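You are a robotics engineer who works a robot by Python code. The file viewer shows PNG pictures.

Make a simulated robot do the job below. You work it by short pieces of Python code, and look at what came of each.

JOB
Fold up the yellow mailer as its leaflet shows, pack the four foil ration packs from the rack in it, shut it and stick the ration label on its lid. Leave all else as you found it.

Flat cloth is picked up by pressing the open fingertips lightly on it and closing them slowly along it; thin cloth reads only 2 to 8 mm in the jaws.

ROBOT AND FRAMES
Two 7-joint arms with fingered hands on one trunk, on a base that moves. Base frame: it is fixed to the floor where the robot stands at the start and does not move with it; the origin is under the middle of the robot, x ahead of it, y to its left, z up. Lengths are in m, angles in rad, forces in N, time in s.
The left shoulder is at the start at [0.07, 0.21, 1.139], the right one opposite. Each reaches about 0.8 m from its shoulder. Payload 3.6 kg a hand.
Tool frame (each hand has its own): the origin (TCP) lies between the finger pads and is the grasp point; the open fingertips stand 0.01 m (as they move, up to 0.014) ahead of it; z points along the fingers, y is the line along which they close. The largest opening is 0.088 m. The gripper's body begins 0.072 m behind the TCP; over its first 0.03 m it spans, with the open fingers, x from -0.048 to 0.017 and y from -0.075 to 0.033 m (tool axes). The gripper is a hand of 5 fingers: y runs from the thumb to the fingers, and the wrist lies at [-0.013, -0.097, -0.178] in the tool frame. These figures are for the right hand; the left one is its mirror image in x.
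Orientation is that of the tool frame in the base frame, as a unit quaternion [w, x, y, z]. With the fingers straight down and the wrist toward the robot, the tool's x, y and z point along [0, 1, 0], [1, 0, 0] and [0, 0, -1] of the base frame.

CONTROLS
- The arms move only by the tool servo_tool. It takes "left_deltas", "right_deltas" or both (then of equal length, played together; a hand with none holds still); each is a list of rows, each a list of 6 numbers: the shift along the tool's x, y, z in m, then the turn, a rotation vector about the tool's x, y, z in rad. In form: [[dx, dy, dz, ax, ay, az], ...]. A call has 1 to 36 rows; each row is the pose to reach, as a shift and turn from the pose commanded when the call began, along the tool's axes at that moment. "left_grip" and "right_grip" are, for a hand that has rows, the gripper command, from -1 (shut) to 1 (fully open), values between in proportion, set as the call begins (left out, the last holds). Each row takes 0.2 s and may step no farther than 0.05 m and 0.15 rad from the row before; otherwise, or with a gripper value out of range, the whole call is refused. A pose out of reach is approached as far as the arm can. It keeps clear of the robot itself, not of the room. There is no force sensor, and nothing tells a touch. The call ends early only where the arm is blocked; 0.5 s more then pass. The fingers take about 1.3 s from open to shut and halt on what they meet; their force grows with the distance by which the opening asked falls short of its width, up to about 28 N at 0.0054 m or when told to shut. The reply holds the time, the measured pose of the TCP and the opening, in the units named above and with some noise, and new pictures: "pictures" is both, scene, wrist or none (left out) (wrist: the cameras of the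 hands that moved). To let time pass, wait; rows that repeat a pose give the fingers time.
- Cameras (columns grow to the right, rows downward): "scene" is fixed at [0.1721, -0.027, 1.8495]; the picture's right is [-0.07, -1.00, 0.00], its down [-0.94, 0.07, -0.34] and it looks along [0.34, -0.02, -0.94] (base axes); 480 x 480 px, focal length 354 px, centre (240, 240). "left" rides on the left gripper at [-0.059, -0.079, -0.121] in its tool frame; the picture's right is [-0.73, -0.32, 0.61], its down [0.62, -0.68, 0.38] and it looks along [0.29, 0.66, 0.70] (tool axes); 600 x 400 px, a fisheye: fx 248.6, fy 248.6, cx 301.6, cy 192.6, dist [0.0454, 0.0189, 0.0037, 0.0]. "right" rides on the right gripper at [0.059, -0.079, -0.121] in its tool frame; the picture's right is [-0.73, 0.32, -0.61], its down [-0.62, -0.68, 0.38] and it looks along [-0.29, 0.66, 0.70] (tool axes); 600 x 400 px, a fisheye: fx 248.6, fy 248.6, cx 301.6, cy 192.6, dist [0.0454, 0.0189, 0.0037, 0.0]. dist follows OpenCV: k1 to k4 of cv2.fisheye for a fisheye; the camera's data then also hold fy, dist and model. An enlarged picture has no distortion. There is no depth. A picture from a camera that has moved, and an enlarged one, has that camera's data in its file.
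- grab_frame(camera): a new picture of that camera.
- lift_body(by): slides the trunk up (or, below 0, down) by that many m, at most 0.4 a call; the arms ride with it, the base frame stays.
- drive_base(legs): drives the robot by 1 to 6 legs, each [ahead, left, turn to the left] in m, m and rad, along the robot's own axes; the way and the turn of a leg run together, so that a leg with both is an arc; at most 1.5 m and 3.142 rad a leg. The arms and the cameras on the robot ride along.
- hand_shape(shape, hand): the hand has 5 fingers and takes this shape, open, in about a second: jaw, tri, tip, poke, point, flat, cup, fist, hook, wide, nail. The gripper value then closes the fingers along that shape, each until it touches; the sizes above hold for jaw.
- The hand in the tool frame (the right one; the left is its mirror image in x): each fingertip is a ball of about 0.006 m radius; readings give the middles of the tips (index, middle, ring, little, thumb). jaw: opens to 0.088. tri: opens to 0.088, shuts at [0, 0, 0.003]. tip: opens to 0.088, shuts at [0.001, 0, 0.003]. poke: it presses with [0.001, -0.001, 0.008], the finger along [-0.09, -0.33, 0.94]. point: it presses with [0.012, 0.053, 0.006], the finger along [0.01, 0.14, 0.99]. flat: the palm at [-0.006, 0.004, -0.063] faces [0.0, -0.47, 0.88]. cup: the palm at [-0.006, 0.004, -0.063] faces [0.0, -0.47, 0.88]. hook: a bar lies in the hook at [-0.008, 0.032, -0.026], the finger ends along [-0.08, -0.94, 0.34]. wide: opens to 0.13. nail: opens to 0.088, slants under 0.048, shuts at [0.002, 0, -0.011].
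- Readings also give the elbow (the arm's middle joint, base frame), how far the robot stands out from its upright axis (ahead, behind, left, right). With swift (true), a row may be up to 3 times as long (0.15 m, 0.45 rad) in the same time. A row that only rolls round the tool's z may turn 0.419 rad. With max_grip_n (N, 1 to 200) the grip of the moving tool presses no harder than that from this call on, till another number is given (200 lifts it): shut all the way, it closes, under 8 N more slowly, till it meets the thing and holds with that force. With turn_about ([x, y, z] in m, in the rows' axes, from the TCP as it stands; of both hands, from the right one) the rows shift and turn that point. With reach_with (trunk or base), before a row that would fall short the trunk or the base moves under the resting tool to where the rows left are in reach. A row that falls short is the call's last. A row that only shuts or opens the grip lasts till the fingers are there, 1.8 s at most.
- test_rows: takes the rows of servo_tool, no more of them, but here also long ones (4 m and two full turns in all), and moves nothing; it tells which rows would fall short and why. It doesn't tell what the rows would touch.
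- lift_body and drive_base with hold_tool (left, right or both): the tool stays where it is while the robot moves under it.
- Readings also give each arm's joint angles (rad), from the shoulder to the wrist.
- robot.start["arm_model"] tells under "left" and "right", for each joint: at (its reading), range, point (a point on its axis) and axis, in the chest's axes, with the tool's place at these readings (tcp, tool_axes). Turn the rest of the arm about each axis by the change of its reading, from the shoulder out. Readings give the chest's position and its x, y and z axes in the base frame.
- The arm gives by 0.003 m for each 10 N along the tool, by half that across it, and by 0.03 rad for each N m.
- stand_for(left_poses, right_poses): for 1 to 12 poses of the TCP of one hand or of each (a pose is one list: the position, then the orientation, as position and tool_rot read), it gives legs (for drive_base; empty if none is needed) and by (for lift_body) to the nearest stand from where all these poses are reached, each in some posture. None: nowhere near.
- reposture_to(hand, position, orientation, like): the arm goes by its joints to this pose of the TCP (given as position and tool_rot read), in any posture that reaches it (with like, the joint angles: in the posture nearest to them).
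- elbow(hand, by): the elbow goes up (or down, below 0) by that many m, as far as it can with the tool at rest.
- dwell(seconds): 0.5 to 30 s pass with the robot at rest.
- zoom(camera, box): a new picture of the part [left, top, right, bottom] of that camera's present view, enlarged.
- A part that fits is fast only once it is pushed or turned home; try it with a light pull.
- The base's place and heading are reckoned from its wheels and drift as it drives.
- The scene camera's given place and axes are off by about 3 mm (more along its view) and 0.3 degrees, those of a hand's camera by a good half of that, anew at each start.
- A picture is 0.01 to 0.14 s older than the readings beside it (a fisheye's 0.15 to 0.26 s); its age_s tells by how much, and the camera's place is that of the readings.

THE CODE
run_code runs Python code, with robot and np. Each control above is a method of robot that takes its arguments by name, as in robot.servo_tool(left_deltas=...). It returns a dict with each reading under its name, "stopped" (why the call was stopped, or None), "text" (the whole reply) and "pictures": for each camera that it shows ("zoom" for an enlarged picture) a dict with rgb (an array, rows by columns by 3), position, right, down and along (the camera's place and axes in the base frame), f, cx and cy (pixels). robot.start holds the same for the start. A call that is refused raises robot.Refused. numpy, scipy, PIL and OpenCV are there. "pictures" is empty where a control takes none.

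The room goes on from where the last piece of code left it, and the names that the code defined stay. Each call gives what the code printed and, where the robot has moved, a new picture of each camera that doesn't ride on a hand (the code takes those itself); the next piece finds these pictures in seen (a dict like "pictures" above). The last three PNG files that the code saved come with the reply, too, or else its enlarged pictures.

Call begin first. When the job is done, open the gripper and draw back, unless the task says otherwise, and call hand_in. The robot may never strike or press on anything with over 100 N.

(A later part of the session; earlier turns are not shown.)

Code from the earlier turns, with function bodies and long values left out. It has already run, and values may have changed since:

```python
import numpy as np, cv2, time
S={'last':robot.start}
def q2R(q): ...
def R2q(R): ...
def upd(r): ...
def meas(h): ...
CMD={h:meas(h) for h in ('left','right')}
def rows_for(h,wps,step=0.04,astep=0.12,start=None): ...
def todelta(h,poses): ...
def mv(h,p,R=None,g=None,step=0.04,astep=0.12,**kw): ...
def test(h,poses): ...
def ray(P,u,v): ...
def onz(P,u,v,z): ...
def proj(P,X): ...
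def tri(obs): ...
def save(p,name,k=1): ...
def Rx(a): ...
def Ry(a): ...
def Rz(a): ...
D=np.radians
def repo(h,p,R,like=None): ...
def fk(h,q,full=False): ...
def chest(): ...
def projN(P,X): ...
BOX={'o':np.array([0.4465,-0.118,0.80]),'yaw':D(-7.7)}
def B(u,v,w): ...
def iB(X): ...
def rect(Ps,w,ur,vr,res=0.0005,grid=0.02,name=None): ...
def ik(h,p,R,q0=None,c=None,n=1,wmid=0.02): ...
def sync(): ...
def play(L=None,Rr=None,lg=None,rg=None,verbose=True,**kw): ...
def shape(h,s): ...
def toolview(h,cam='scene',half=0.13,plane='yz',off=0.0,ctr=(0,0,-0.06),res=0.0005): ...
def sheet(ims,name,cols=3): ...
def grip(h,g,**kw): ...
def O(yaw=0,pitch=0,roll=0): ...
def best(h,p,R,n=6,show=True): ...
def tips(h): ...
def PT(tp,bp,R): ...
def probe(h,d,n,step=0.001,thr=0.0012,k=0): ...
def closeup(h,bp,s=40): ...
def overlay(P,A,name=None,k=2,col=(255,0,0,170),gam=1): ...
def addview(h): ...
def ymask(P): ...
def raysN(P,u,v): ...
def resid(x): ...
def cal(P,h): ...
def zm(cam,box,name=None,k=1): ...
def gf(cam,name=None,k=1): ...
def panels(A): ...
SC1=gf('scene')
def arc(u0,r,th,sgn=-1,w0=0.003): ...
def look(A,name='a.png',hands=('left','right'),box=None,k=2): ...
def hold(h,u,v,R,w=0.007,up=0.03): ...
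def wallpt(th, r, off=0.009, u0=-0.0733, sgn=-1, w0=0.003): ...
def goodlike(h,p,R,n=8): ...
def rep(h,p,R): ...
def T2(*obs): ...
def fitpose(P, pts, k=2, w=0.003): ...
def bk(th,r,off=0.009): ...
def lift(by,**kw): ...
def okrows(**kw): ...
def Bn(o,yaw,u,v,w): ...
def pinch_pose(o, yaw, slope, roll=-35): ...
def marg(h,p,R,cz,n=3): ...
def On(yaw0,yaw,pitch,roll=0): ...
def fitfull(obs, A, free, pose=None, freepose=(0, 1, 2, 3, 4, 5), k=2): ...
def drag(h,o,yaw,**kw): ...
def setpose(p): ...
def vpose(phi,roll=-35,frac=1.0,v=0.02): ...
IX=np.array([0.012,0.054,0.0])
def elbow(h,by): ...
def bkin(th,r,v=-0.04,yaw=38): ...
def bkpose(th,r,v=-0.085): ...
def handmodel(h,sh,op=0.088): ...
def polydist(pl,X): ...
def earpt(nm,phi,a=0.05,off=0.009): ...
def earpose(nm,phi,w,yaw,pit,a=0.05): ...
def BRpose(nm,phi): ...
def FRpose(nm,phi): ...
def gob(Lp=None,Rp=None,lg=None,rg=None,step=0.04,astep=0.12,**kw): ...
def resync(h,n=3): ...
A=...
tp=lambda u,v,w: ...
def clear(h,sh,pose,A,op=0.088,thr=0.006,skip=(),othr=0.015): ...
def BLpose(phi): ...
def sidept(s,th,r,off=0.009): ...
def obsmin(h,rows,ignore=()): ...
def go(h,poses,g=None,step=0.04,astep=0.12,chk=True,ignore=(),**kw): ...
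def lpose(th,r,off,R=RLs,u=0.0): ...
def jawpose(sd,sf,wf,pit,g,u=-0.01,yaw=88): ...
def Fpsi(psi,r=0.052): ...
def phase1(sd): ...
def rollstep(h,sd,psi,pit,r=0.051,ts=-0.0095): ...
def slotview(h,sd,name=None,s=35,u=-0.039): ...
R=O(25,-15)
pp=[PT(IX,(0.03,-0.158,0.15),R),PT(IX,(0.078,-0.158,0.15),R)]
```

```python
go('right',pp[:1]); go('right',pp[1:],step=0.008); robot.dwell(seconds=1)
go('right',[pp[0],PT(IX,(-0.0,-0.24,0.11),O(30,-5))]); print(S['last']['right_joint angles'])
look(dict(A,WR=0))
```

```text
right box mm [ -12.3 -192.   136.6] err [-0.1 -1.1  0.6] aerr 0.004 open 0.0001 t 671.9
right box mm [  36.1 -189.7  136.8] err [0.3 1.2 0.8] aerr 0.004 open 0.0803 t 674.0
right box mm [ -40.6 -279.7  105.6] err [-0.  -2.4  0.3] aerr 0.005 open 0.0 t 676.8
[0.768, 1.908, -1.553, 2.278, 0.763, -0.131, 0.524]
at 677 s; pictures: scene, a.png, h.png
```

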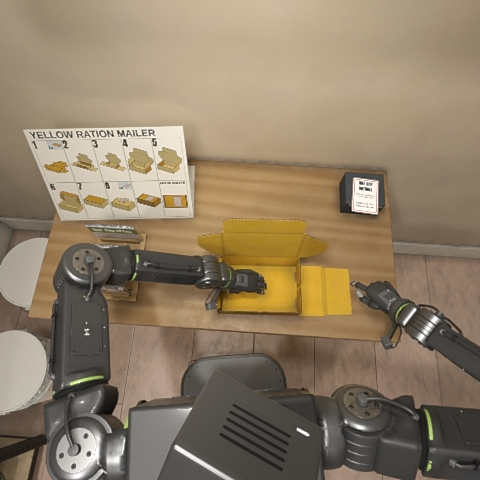

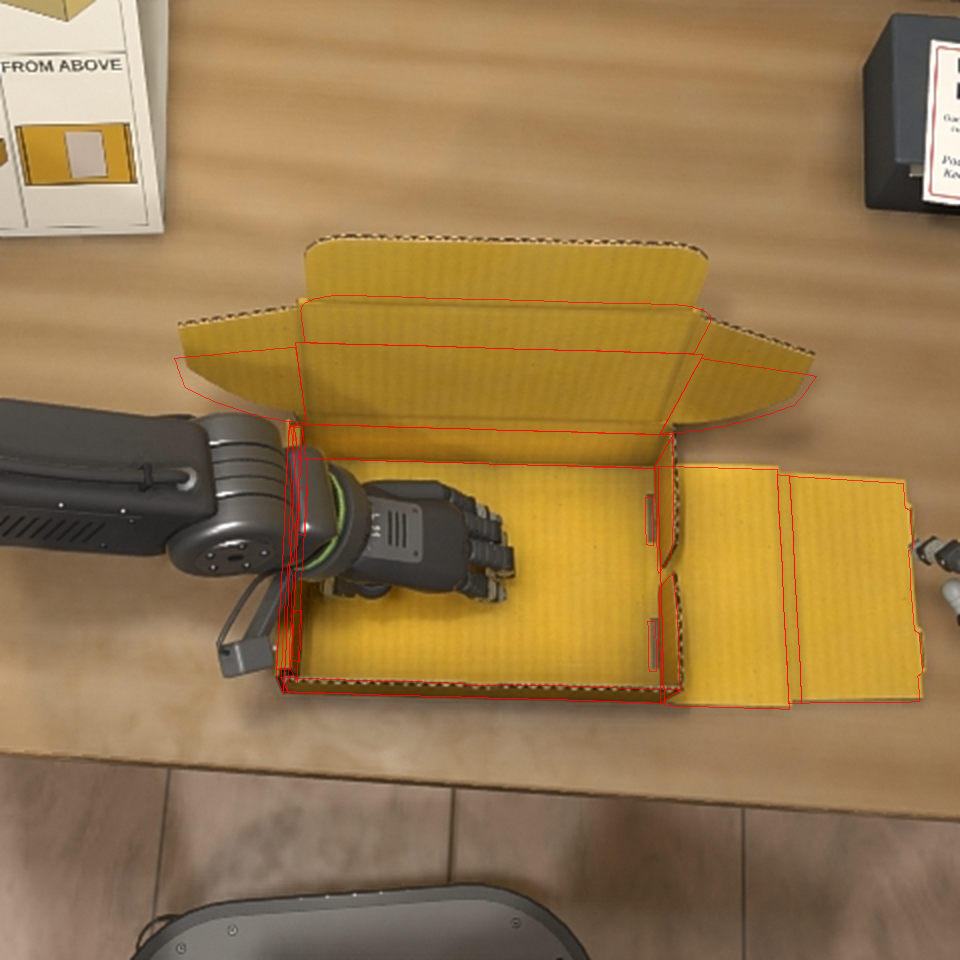

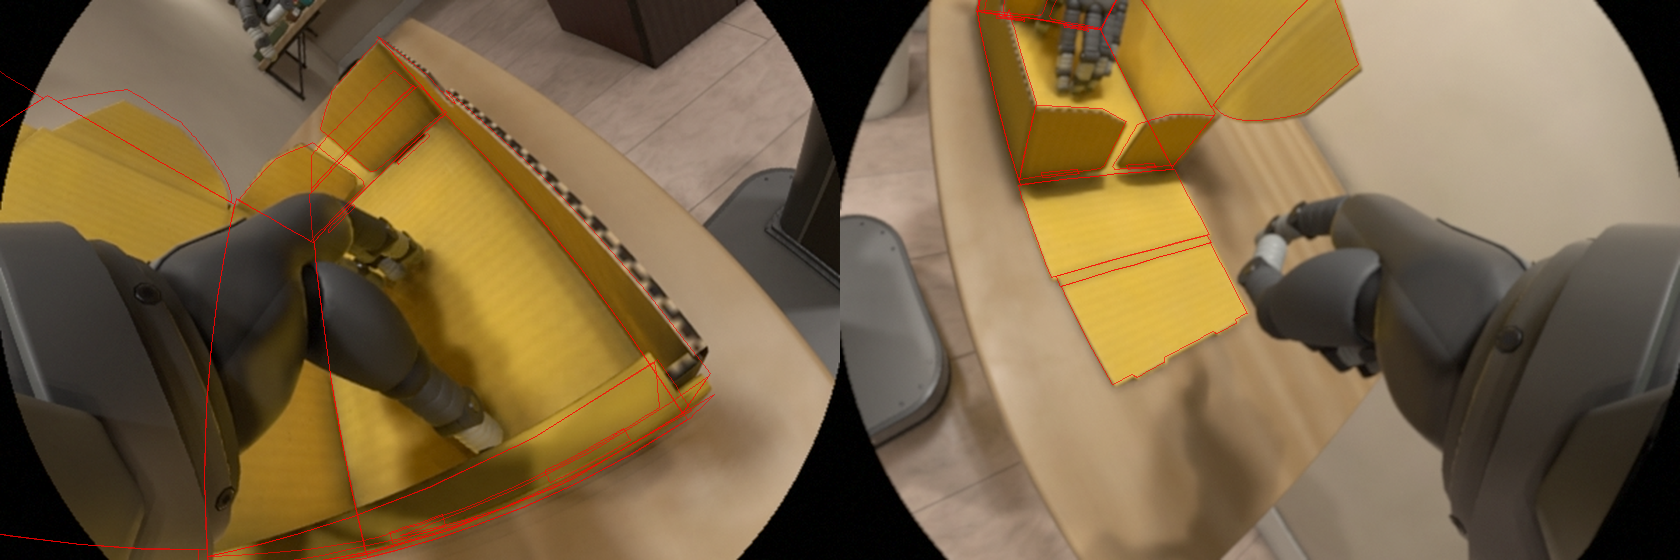

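```python
A.update(Bk=85,WR=10)
go('right',[(B(-0.01,-0.25,0.08),O(60,-5))])
shape('right','nail'); grip('right',0.0); THR=np.array(S['last']['right_fingertips'][4]); print(THR)
RRs=O(78,-8)
go('right',[PT(THR,(0.0,-0.285,0.04),RRs),PT(THR,(0.0,-0.282,0.012),RRs)]); print(S['last']['right_joint angles'])
go('right',[PT(THR,(0.0,-0.279,0.0052),RRs),PT(THR,(0.0,-0.269,0.0052),RRs)],step=0.003); print(np.round(tips('right')[4]*1000,1))
ims=[]
for v,w,pit in ((0.268,0.010,-11),(0.2665,0.016,-15),(0.264,0.023,-19),(0.260,0.031,-22)):
    go('right',[PT(THR,(0.0,-v,w),O(78,pit))],verbose=False,chk=False); print(v,w,np.round(tips('right')[4]*1000,1))
robot.dwell(seconds=0.5)
look(dict(A,RR=9,IR=9))
```

```text
right box mm [ -10.6 -251.2   79.8] err [-0.6 -1.2 -0.2] aerr 0.003 open 0.0 t 678.3
right nail [[0.0012, 0.05, 0.002], [-0.0068, -0.0037, -0.0402], [-0.021, -0.007, -0.0494], [-0.0308, -0.0084, -0.0541], [0.0007, -0.0469, 0.0023]] 0.084 None
right box mm [ -10.6 -251.1   80.1] err [-0.6 -1.1  0.1] aerr 0.005 open 0.0432 t 681.2
[ 0.0008 -0.0278 -0.0117]
right box mm [   6.6 -251.1    4. ] err [-0.2  2.5 -0.3] aerr 0.005 open 0.0432 t 683.5
[-0.129, 1.204, -0.353, 1.614, -1.1, 0.927, 1.573]
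right box mm [   7.1 -244.7    0.6] err [ 0.2 -4.1  3.1] aerr 0.010 open 0.0461 t 686.3
[   0.6 -275.2    7.4]
0.268 0.01 [   1.1 -272.6    8.2]
0.2665 0.016 [   1.7 -270.    17.3]
0.264 0.023 [   0.5 -267.4   23.4]
0.26 0.031 [   0.1 -263.7   33.3]
at 691 s; pictures: scene, a.png, h.png
```

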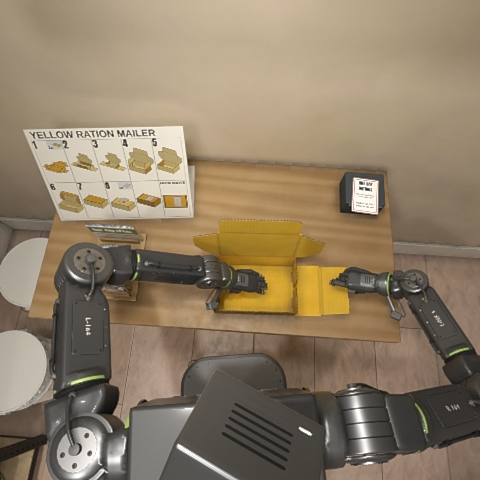

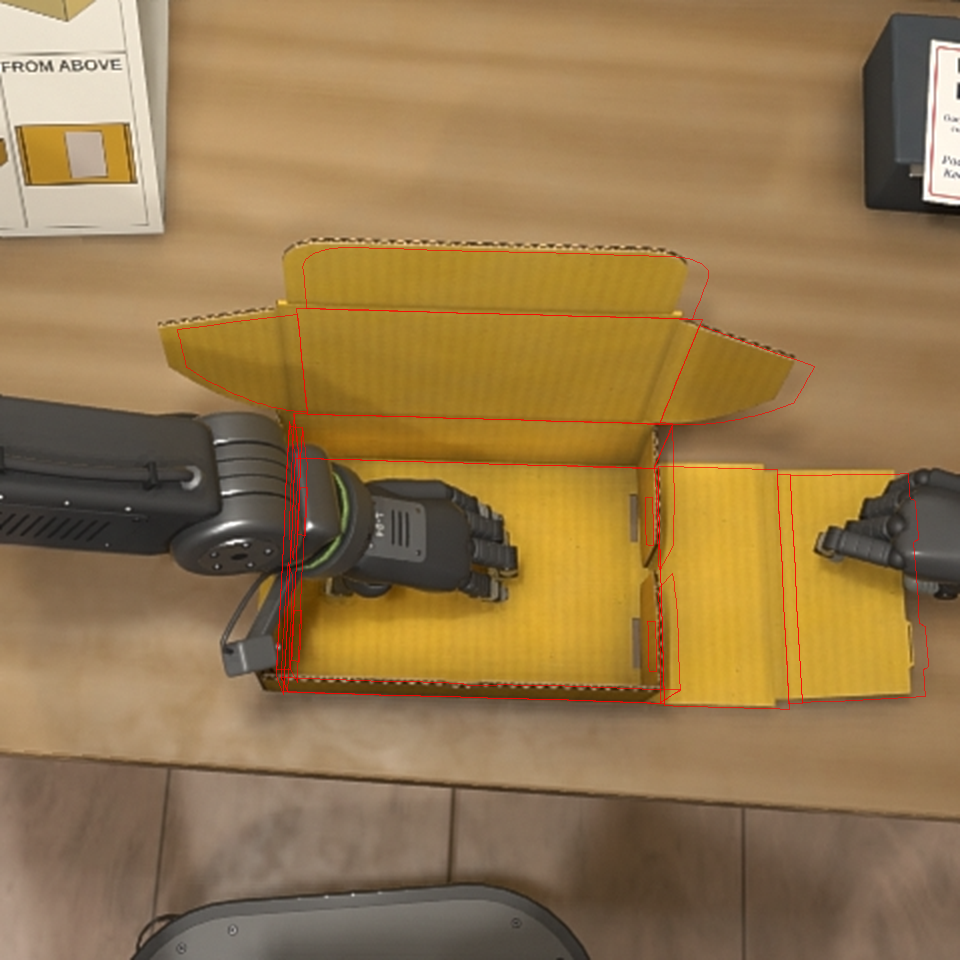

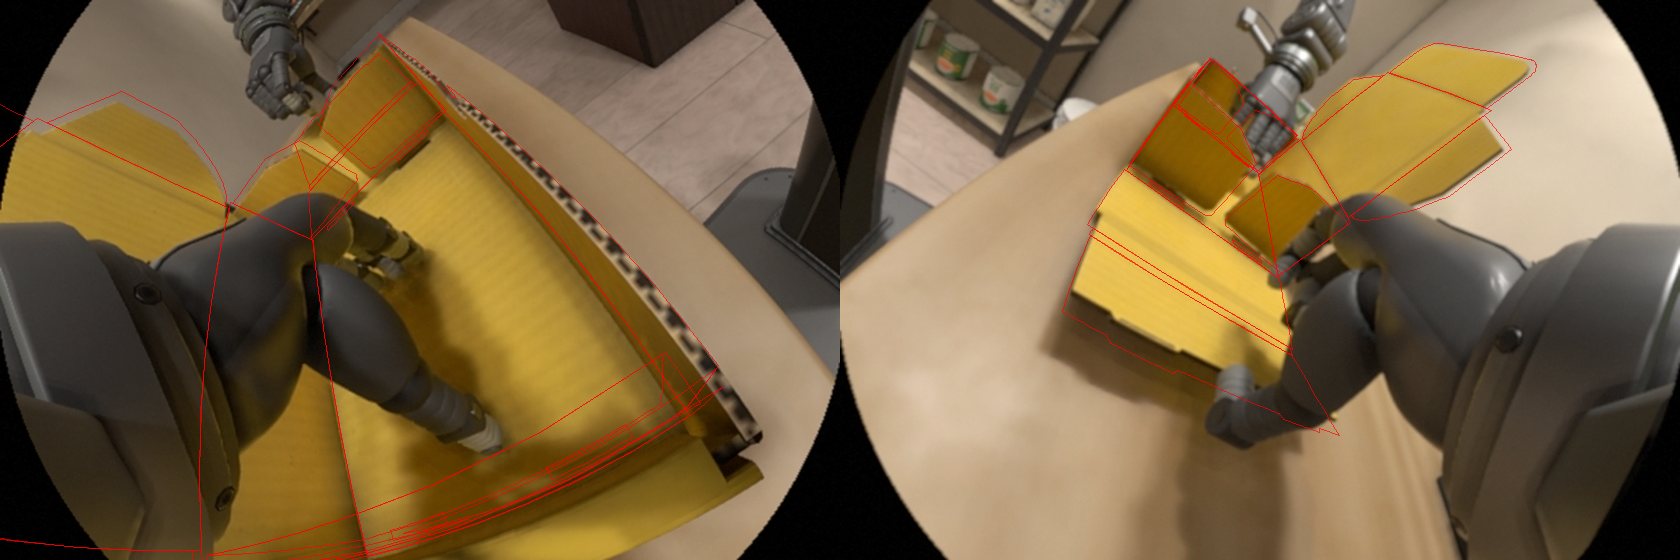

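```python
BOX['o']=B(0.0005,0.0098,0)
ps=[PT(THR,(0.0,-(0.194+0.077*np.cos(D(t))),0.003+0.077*np.sin(D(t))),O(78,-22)) for t in (28,34,40,46)]
go('right',ps); robot.dwell(seconds=1)
go('right',[PT(THR,(0.0,-0.262,0.062),O(78,-20)),PT(THR,(-0.01,-0.29,0.07),O(75,-12))],step=0.01)
robot.dwell(seconds=0.5)
look(dict(A,RR=8,IR=8))
```

```text
right box mm [   7.  -221.3   59.9] err [-0.  -3.2  1.9] aerr 0.005 open 0.0438 t 692.5
right box mm [  -2.  -263.6   61.8] err [-0.4 -2.  -2.5] aerr 0.006 open 0.0438 t 696.6
at 700 s; pictures: scene, a.png, h.png
```

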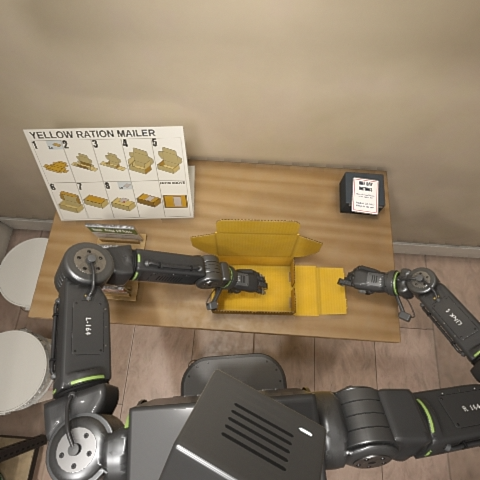

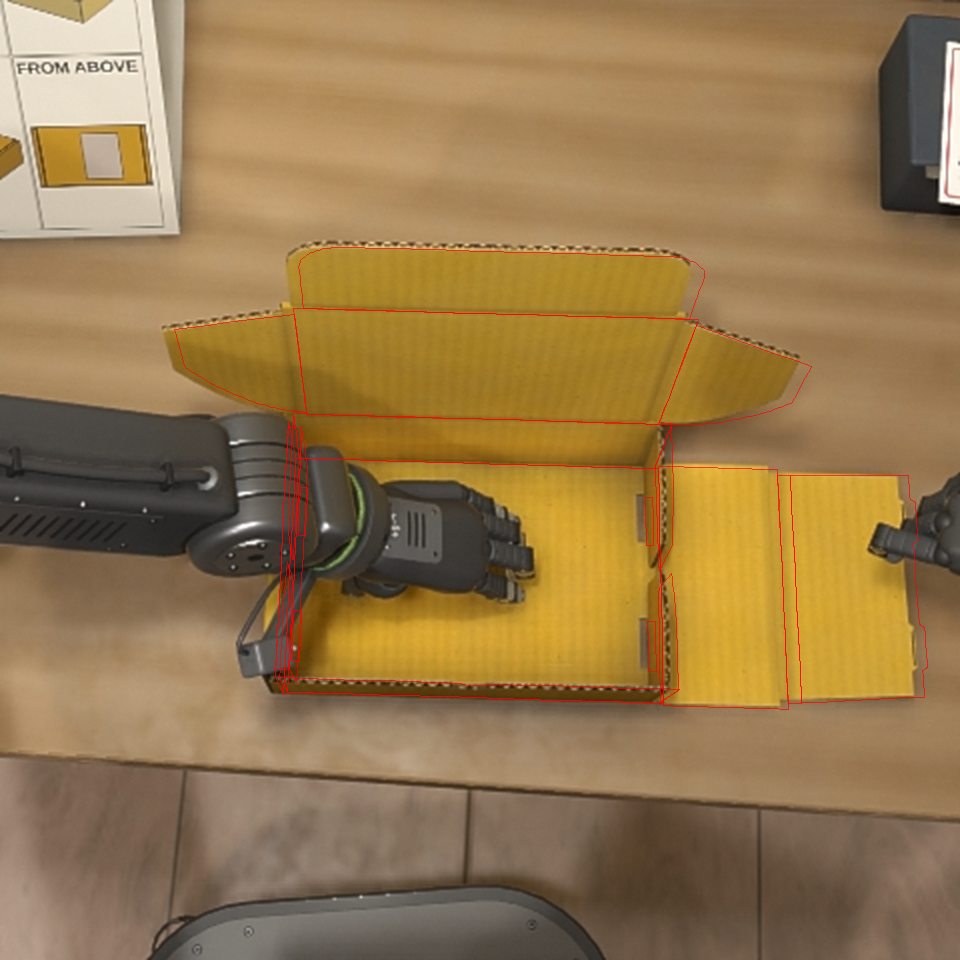

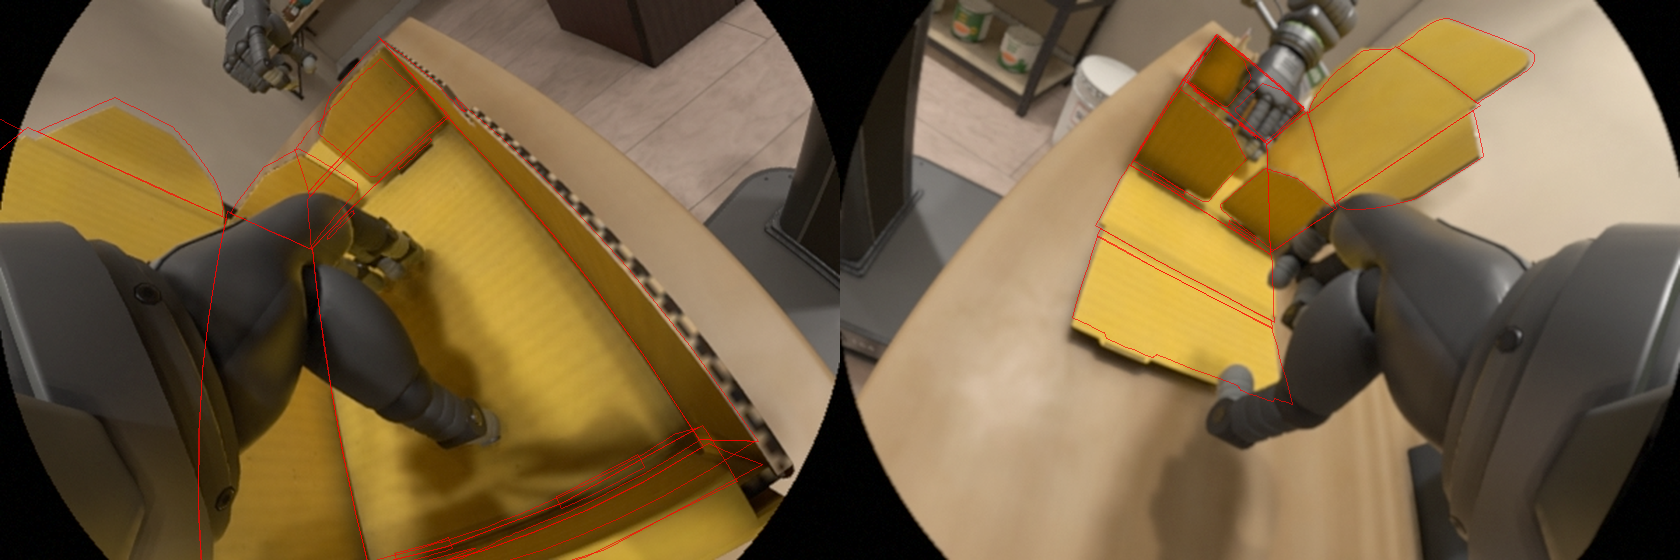

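```python
Z=S['Z']; PR=S['right']
BOX['o']=B(0.0003,0.0058,0)
c=proj(PR,B(-0.045,-0.268,0.012)); Q=zm('right',[c[0]-45,c[1]-45,c[0]+45,c[1]+45])
im=overlay(Q,dict(A,RR=5,IR=5),k=1.6); 
c=proj(SC1,B(0,-0.2,0.0)); Z2=zm('scene',[c[0]-40,c[1]-40,c[0]+40,c[1]+40])
sheet([im,overlay(Z2,dict(A,RR=5,IR=5),k=2)],'a.png',2)
```

```text
at 703 s; pictures: a.png
```

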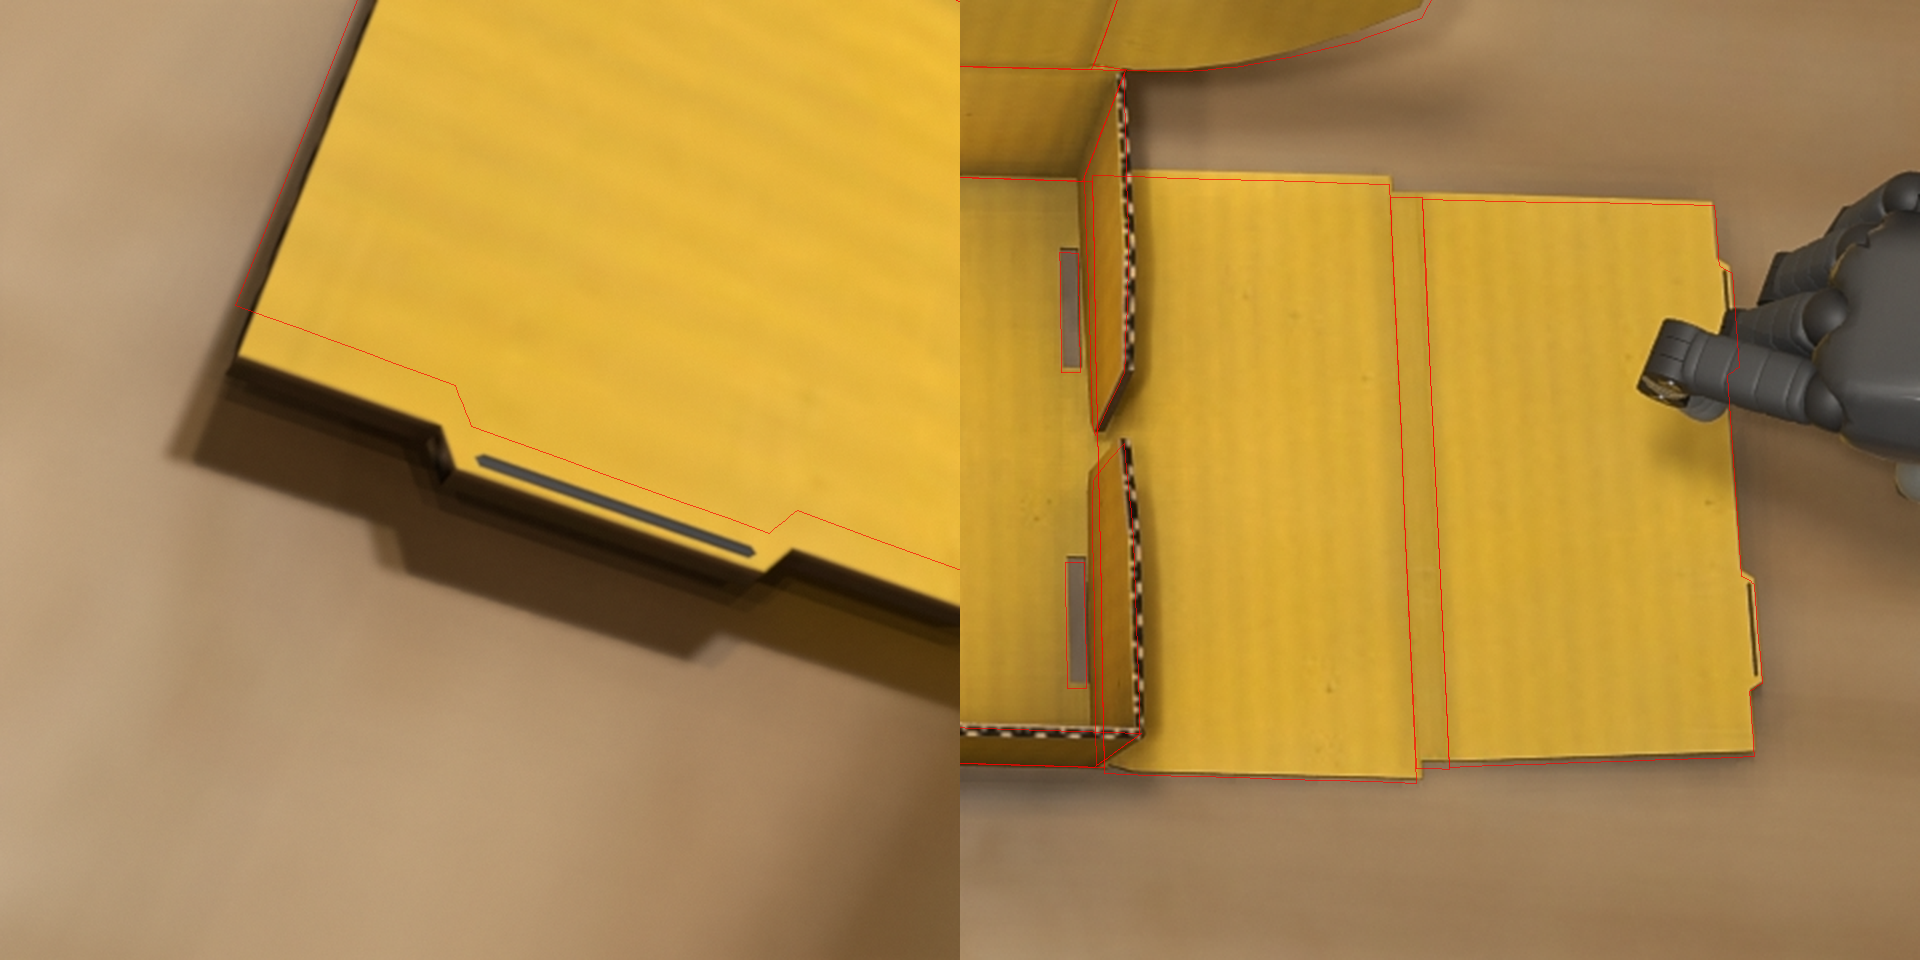

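```python
BOX['o']=B(0.0012,0,0)
go('right',[PT(THR,(0.0,-0.285,0.03),RRs),PT(THR,(0.0,-0.281,0.012),RRs)])
go('right',[PT(THR,(0.0,-0.279,0.0055),RRs),PT(THR,(0.0,-0.2715,0.0055),RRs)],step=0.003); print(np.round(tips('right')[4]*1000,1))
ps=[PT(THR,(0.0,-(0.194+r*np.cos(D(t))),0.003+r*np.sin(D(t))),O(78,pit)) for t,r,pit in ((6,0.0775,-12),(11,0.077,-16),(17,0.0765,-20),(24,0.076,-22),(32,0.076,-22),(40,0.076,-22),(48,0.076,-22),(56,0.076,-22),(63,0.076,-22))]
go('right',ps); robot.dwell(seconds=3); print(np.round(tips('right')[4]*1000,1))
look(dict(A,RR=30,IR=30))
```

```text
right box mm [   6.4 -251.5    4. ] err [-0.5  1.2 -0.3] aerr 0.007 open 0.0438 t 706.6
right box mm [   8.2 -245.3   -0.3] err [ 1.3 -2.2  1.9] aerr 0.006 open 0.0438 t 708.2
[   1.7 -275.3    7.4]
right box mm [   5.9 -201.3   69.1] err [-1.2 -2.1 -1.2] aerr 0.004 open 0.0432 t 710.4
[  -0.4 -231.1   68.9]
at 714 s; pictures: scene, a.png, h.png
```

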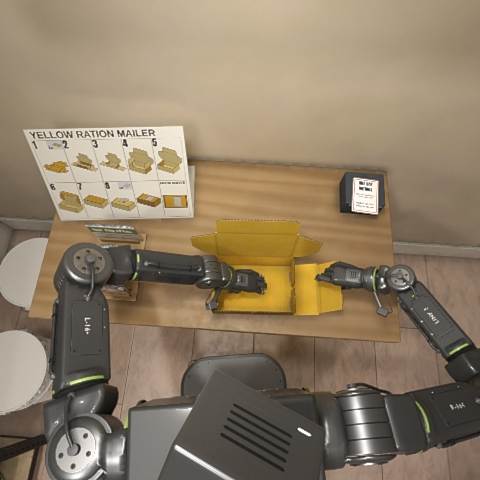

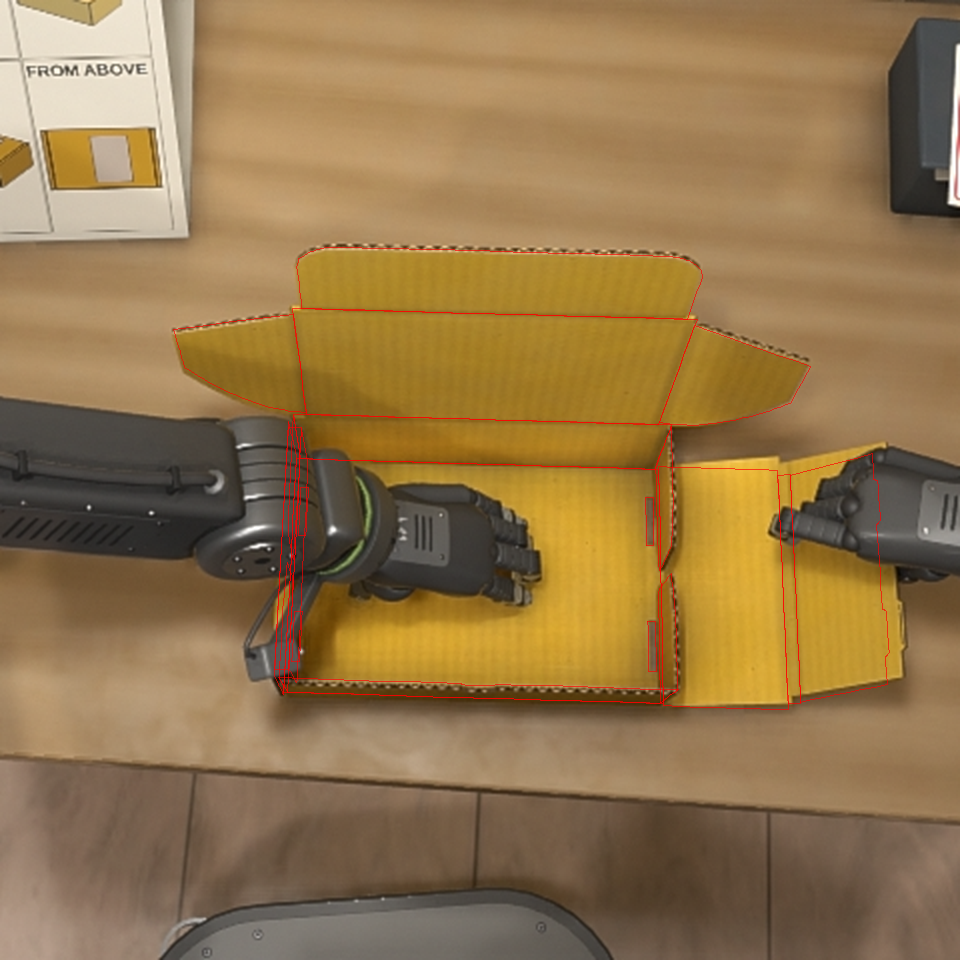

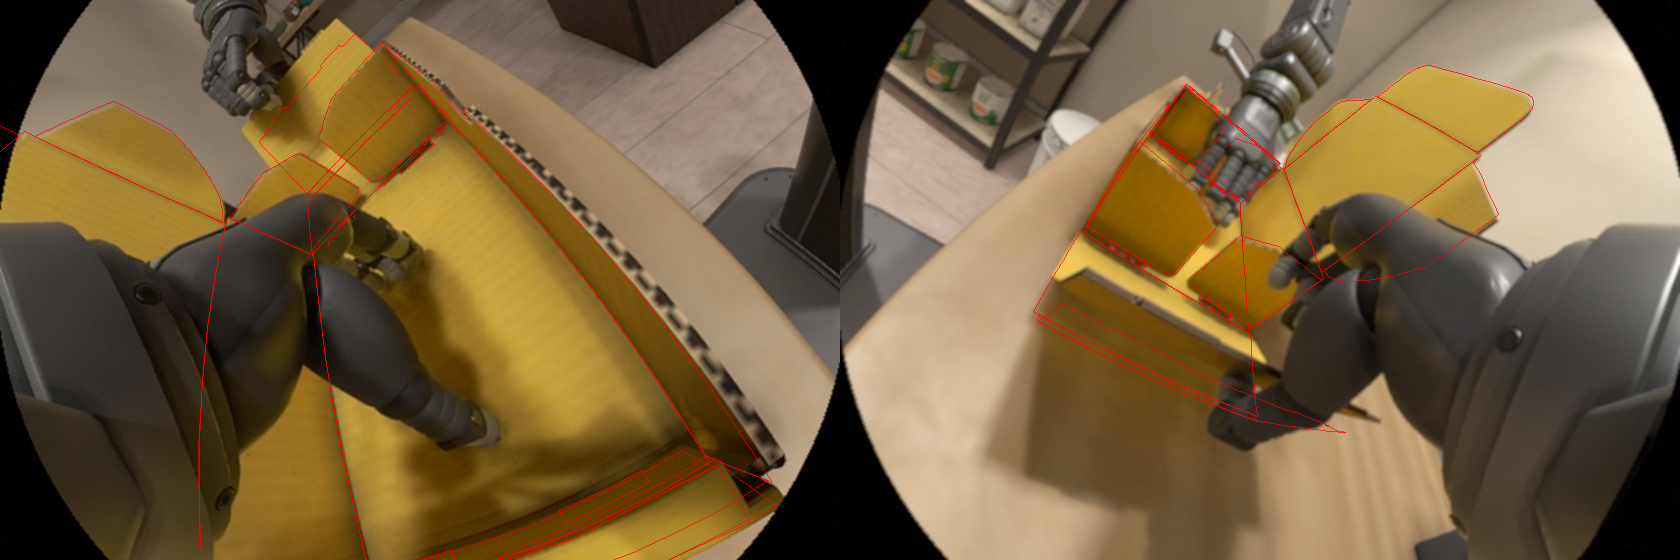

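```python
def rpose(th,r,R):
    v,w=sidept(-1,th,r,0); return PT(THR,(0.0,v,w),R)
go('right',[rpose(th,r,O(80,-17)) for th,r in ((34,0.133),(41,0.132),(48,0.131),(56,0.131),(64,0.131),(72,0.131),(80,0.131),(88,0.131),(94,0.131),(101,0.131))]); robot.dwell(seconds=2)
look(dict(A,SR=88,RR=18,IR=18))
```

```text
right box mm [  4.1 -62.2 130. ] err [-1.9 -1.7  1.5] aerr 0.004 open 0.0439 t 716.7
at 721 s; pictures: scene, a.png, h.png
```

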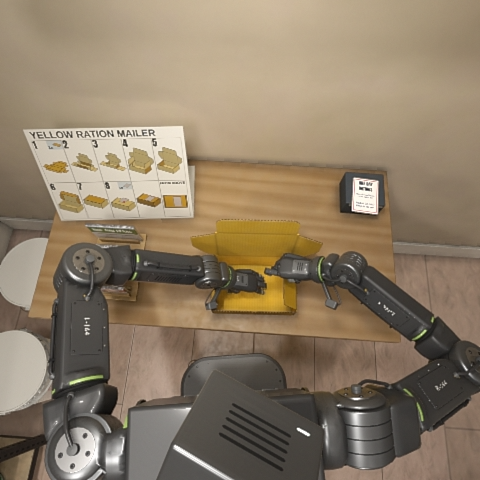

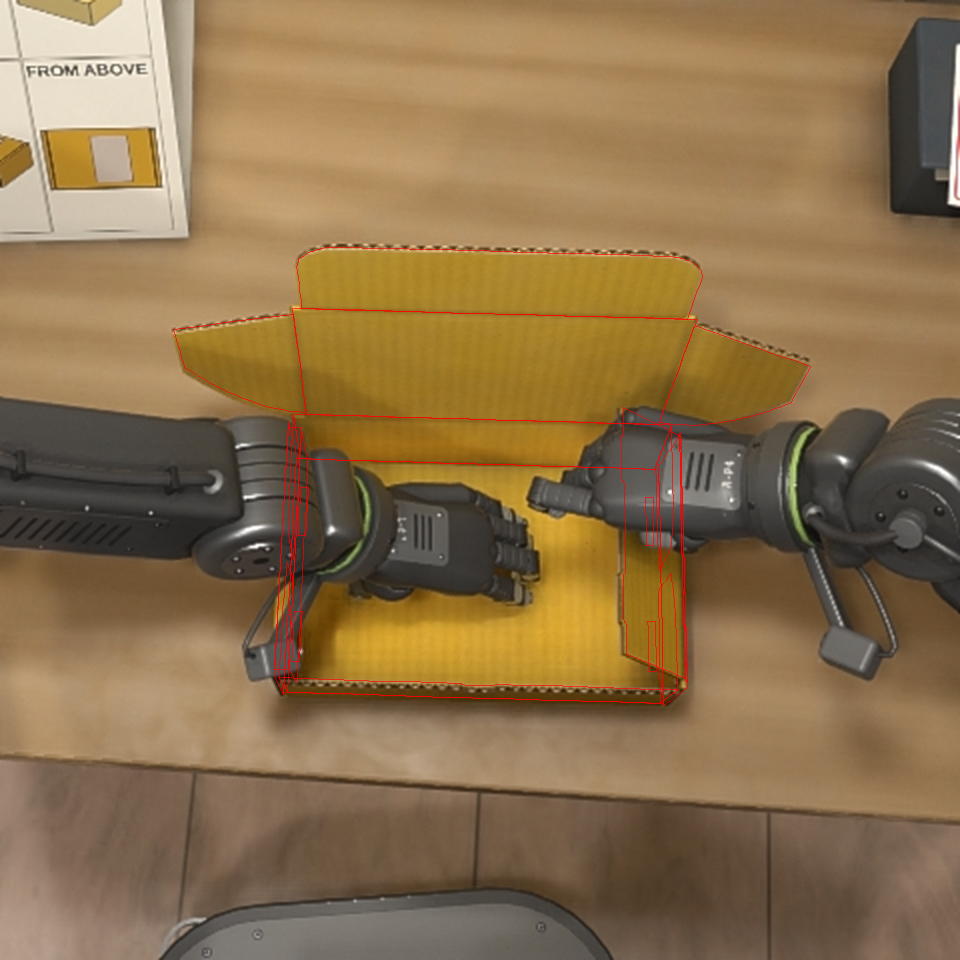

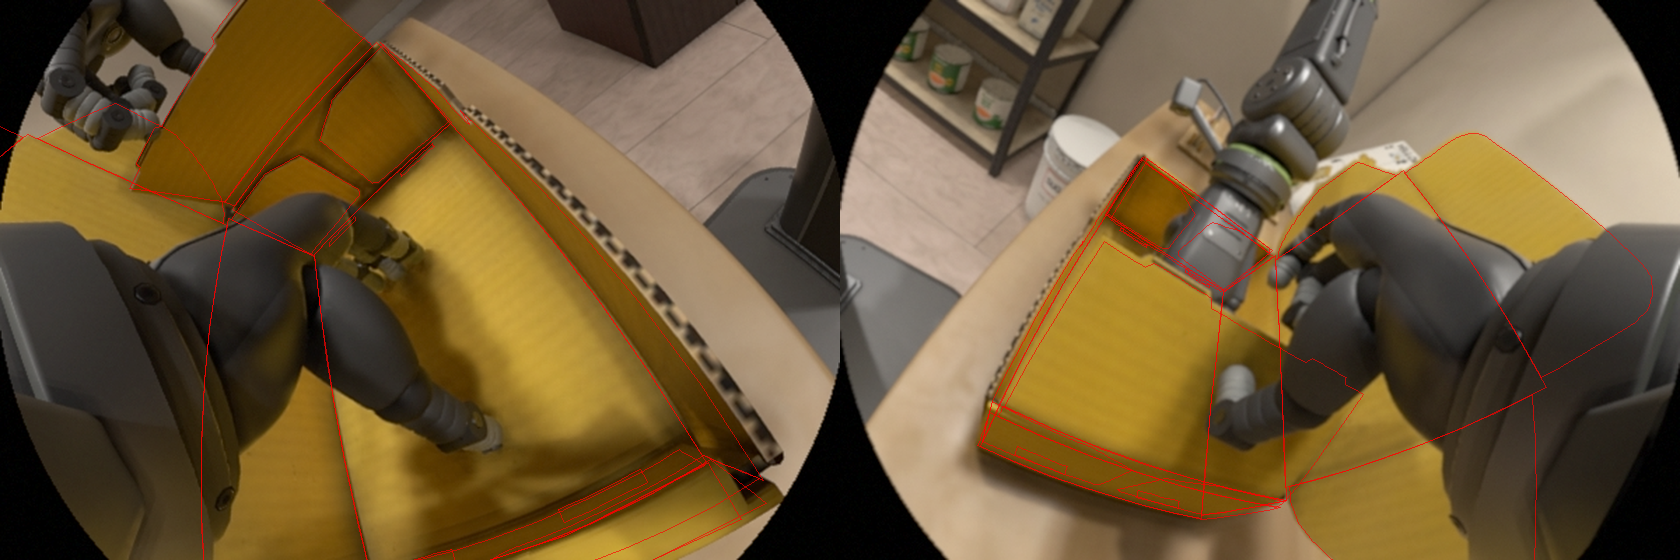

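```python
go('right',[rpose(th,0.133,O(80,-17)) for th in (92,84,76,68,60,52)])
go('right',[PT(THR,(0.0,-0.235,0.135),O(82,-15)),PT(THR,(-0.005,-0.27,0.18),O(82,-15))])
shape('right','jaw'); grip('right',0.5,max_grip_n=200)
hold('left',-0.008,0.038,O(-88),w=0.006,up=0.02)
ps=phase1(-1)
go('right',[jawpose(-1,-0.09,0.15,-20,0.5),ps[0]]); go('right',ps[1:]); robot.dwell(seconds=1)
print(np.round(tips('right')*1000,1),S['last']['right_joint angles'])
look(dict(A,SR=90,RR=45,IR=40))
```

```text
right box mm [   5.4 -167.7  103.4] err [-0.6 -0.4 -1.3] aerr 0.005 open 0.044 t 722.5
right box mm [   0.5 -242.3  177.3] err [ 0.6 -1.8  1.4] aerr 0.005 open 0.044 t 724.8
right jaw [[0.0048, 0.0498, 0.0024], [-0.009, 0.0464, 0.0041], [-0.0231, 0.043, 0.0017], [-0.0373, 0.0396, -0.012], [0.001, -0.0492, 0.001]] 0.0807 None
right box mm [   0.4 -242.1  177.1] err [ 0.5 -1.6  1.2] aerr 0.005 open 0.0653 t 727.2
left box mm [-8.2 37.7 11.3] err [-0.2 -0.3  5.3] aerr 0.016 open 0.0872 t 730.2
right box mm [ -10.9 -232.3   99.5] err [ 0.5 -1.  -0.4] aerr 0.005 open 0.0652 t 731.5
right box mm [-11.8 -91.9  81.9] err [-0.5  0.4  2.2] aerr 0.005 open 0.0645 t 734.2
[[ -15.7  -53.4   91.3]
 [  -1.8  -53.4   91.8]
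 [  11.9  -55.3   94.2]
 [  24.8  -58.4  106. ]
 [ -12.8 -128.1   68. ]] [0.188, 1.133, -0.648, 2.0, -1.258, 0.815, 1.93]
at 736 s; pictures: scene, a.png, h.png
```

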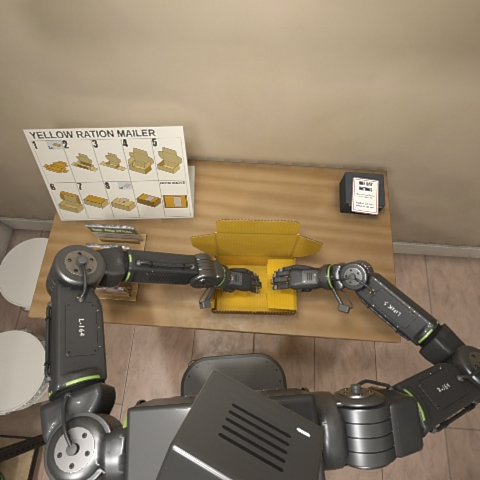

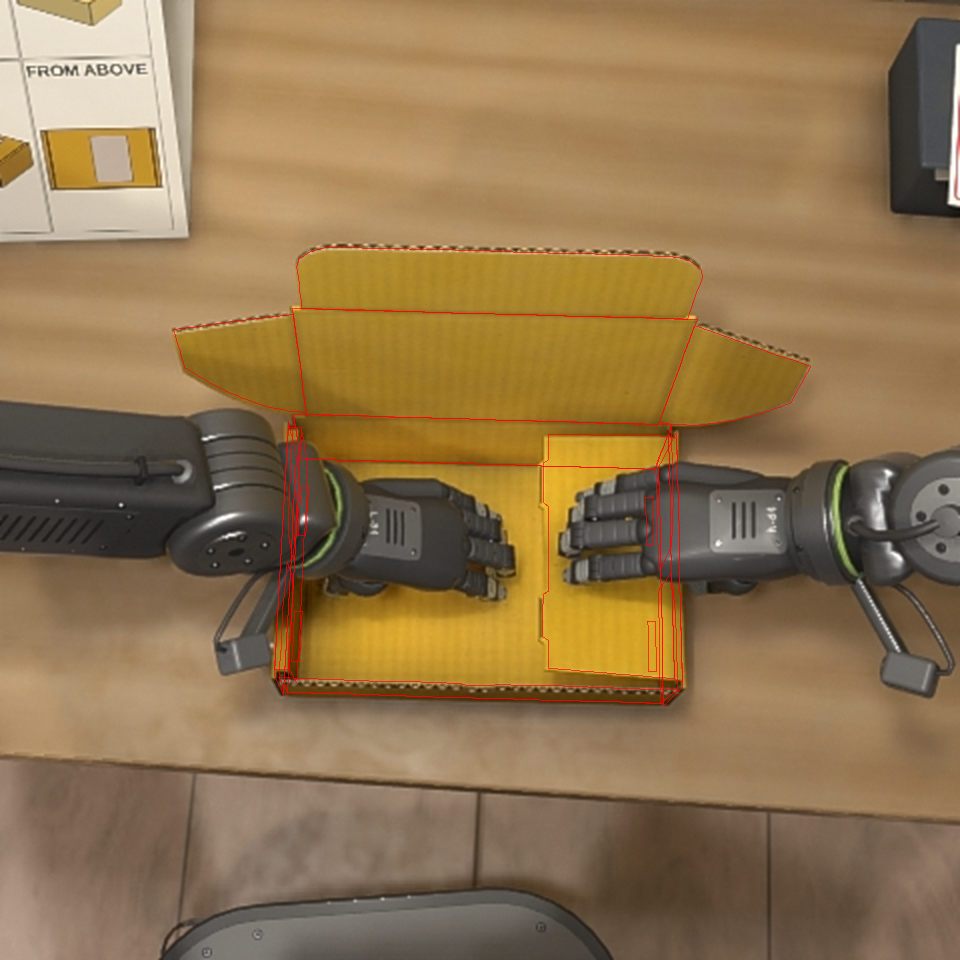

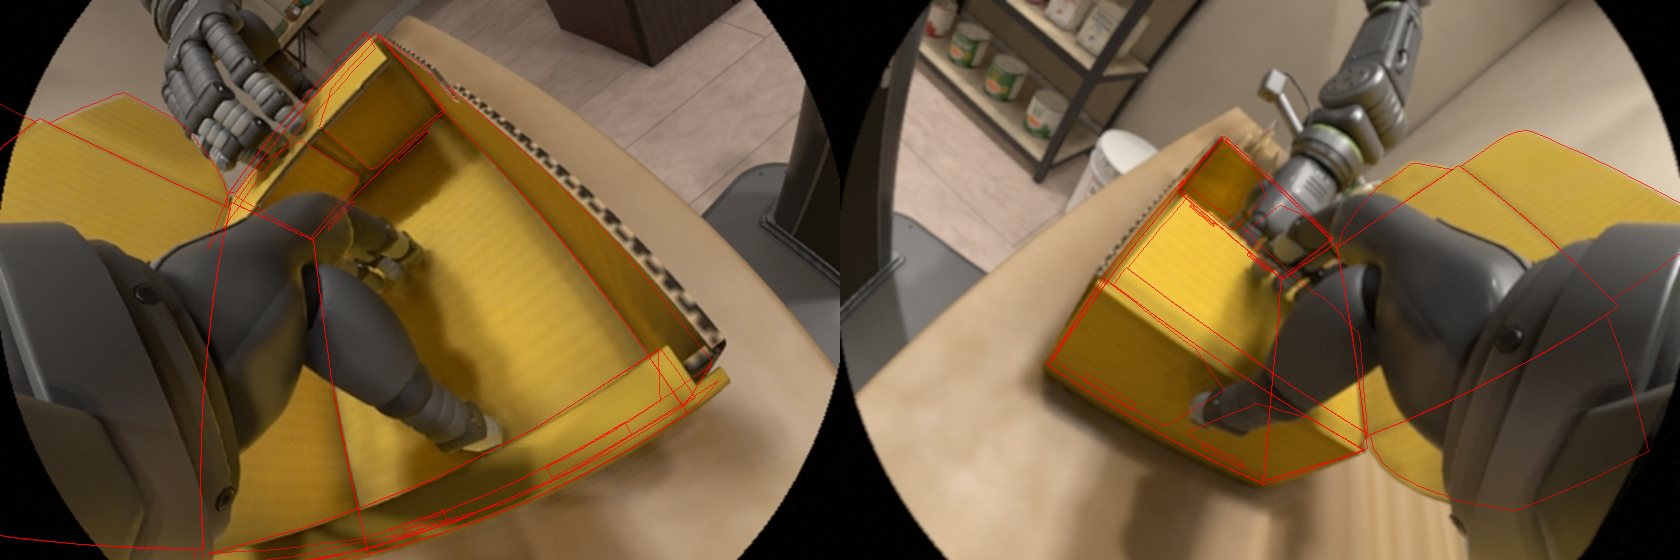

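```python
rollstep('right',-1,96,-14,0.054,-0.011)
for psi,pit,r in ((112,-5,0.051),(126,1,0.050),(136,5,0.049),(144,8,0.048),(151,9,0.047),(159,9,0.045),(166,8,0.044),(173,6,0.043),(179,4,0.043)): rollstep('right',-1,psi,pit,r,-0.010)
robot.dwell(seconds=0.5); im1=slotview('left',-1)
grip('right',-1,max_grip_n=28); robot.dwell(seconds=1); print(np.round(tips('right')[[0,4]]*1000,1))
im2=slotview('left',-1); sheet([im1,im2],'b.png',2)
c=proj(SC1,B(0,-0.1,0.03)); zm('scene',[c[0]-40,c[1]-40,c[0]+40,c[1]+40],'a.png',2)
```

```text
96 g 0.44 want [52.9 78.5] idx [-16.2 -51.8  78.9] thb [ -13.3 -125.8   60.8]
112 g 0.27 want [57.3 64.5] idx [-16.  -68.3  65.8] thb [ -13.7 -114.6   62.9]
126 g 0.14 want [62.5 53.4] idx [-14.8 -61.2  55.6] thb [ -10.9 -125.6   57. ]
136 g 0.03 want [68.  46.7] idx [-15.2 -67.8  46.9] thb [ -12.1 -124.1   53. ]
144 g -0.08 want [73.1 42.3] idx [-13.8 -71.5  43.6] thb [ -11.6 -124.7   52.7]
151 g -0.19 want [78.1 39.2] idx [-14.8 -75.5  39.4] thb [ -11.1 -121.3   49. ]
159 g -0.34 want [84.3 37.4] idx [-15.  -82.2  35.1] thb [ -11.9 -123.7   42.7]
166 g -0.46 want [89.5 35.8] idx [-15.6 -85.7  37.7] thb [ -12.9 -117.3   44.6]
173 g -0.58 want [94.7 34.9] idx [-15.8 -84.8  37.6] thb [ -11.9 -117.6   42.4]
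179 g -0.69 want [99.2 33.8] idx [-15.3 -87.7  36.4] thb [ -12.2 -119.2   41. ]
right box mm [ -10.8 -108.7   40.6] err [-0.3  3.1  2.9] aerr 0.010 open 0.0249 t 749.5
[[ -15.3  -87.9   36.3]
 [ -12.5 -118.7   41. ]]
at 753 s; pictures: scene, b.png, a.png
```

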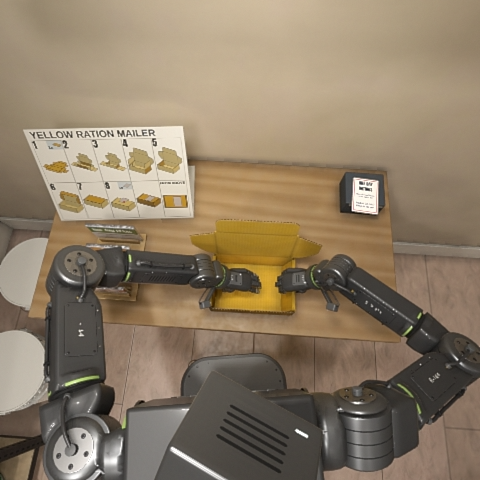

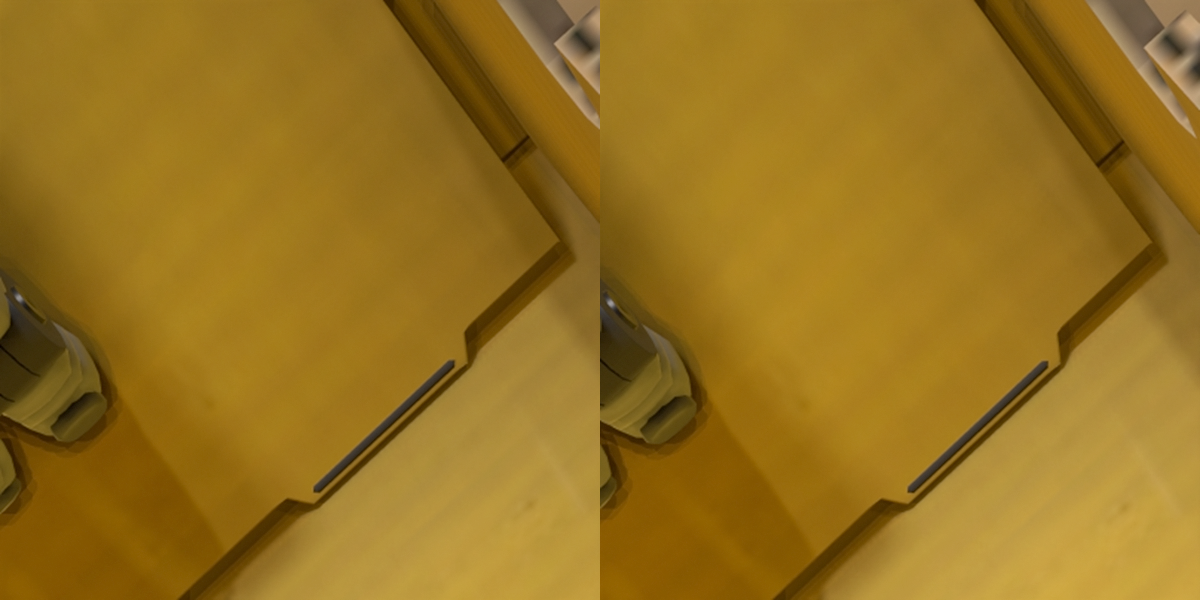

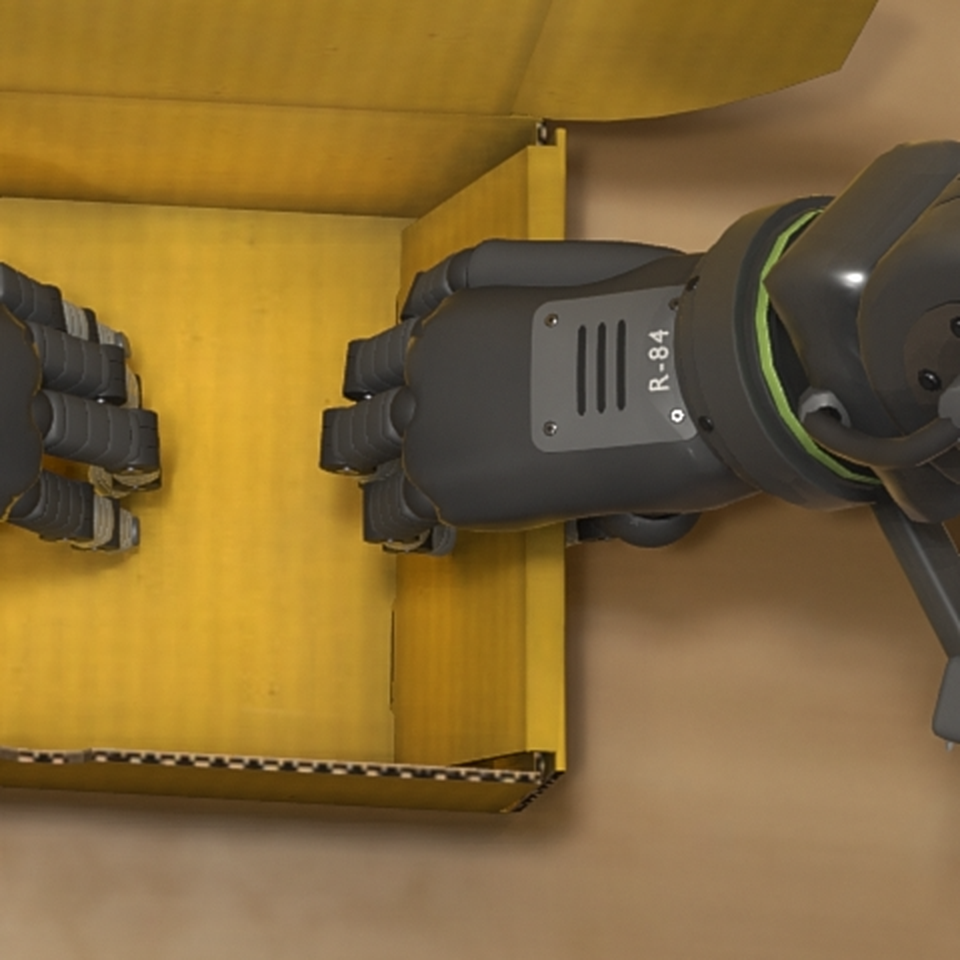

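```python
print(BOX,A)
print(tips('right'))
```

```text
{'o': array([ 0.3878, -0.0859,  0.8   ]), 'yaw': np.float64(-0.10160543388445906)} {'F': 88, 'Bk': 85, 'FL': 90, 'FR': 90, 'BL': 90, 'BR': 90, 'SL': 90, 'SR': 0.0, 'RL': 90, 'RR': 0.0, 'IL': 90, 'IR': 0.0, 'Lid': 0.0, 'WL': 0.0, 'WR': 10, 'T': 0.0}
[[-0.0153 -0.0879  0.0363]
 [-0.0011 -0.0885  0.0367]
 [ 0.0133 -0.0894  0.0397]
 [ 0.0258 -0.093   0.0502]
 [-0.0125 -0.1187  0.041 ]]
at 753 s; pictures: none, as the robot has not moved
```

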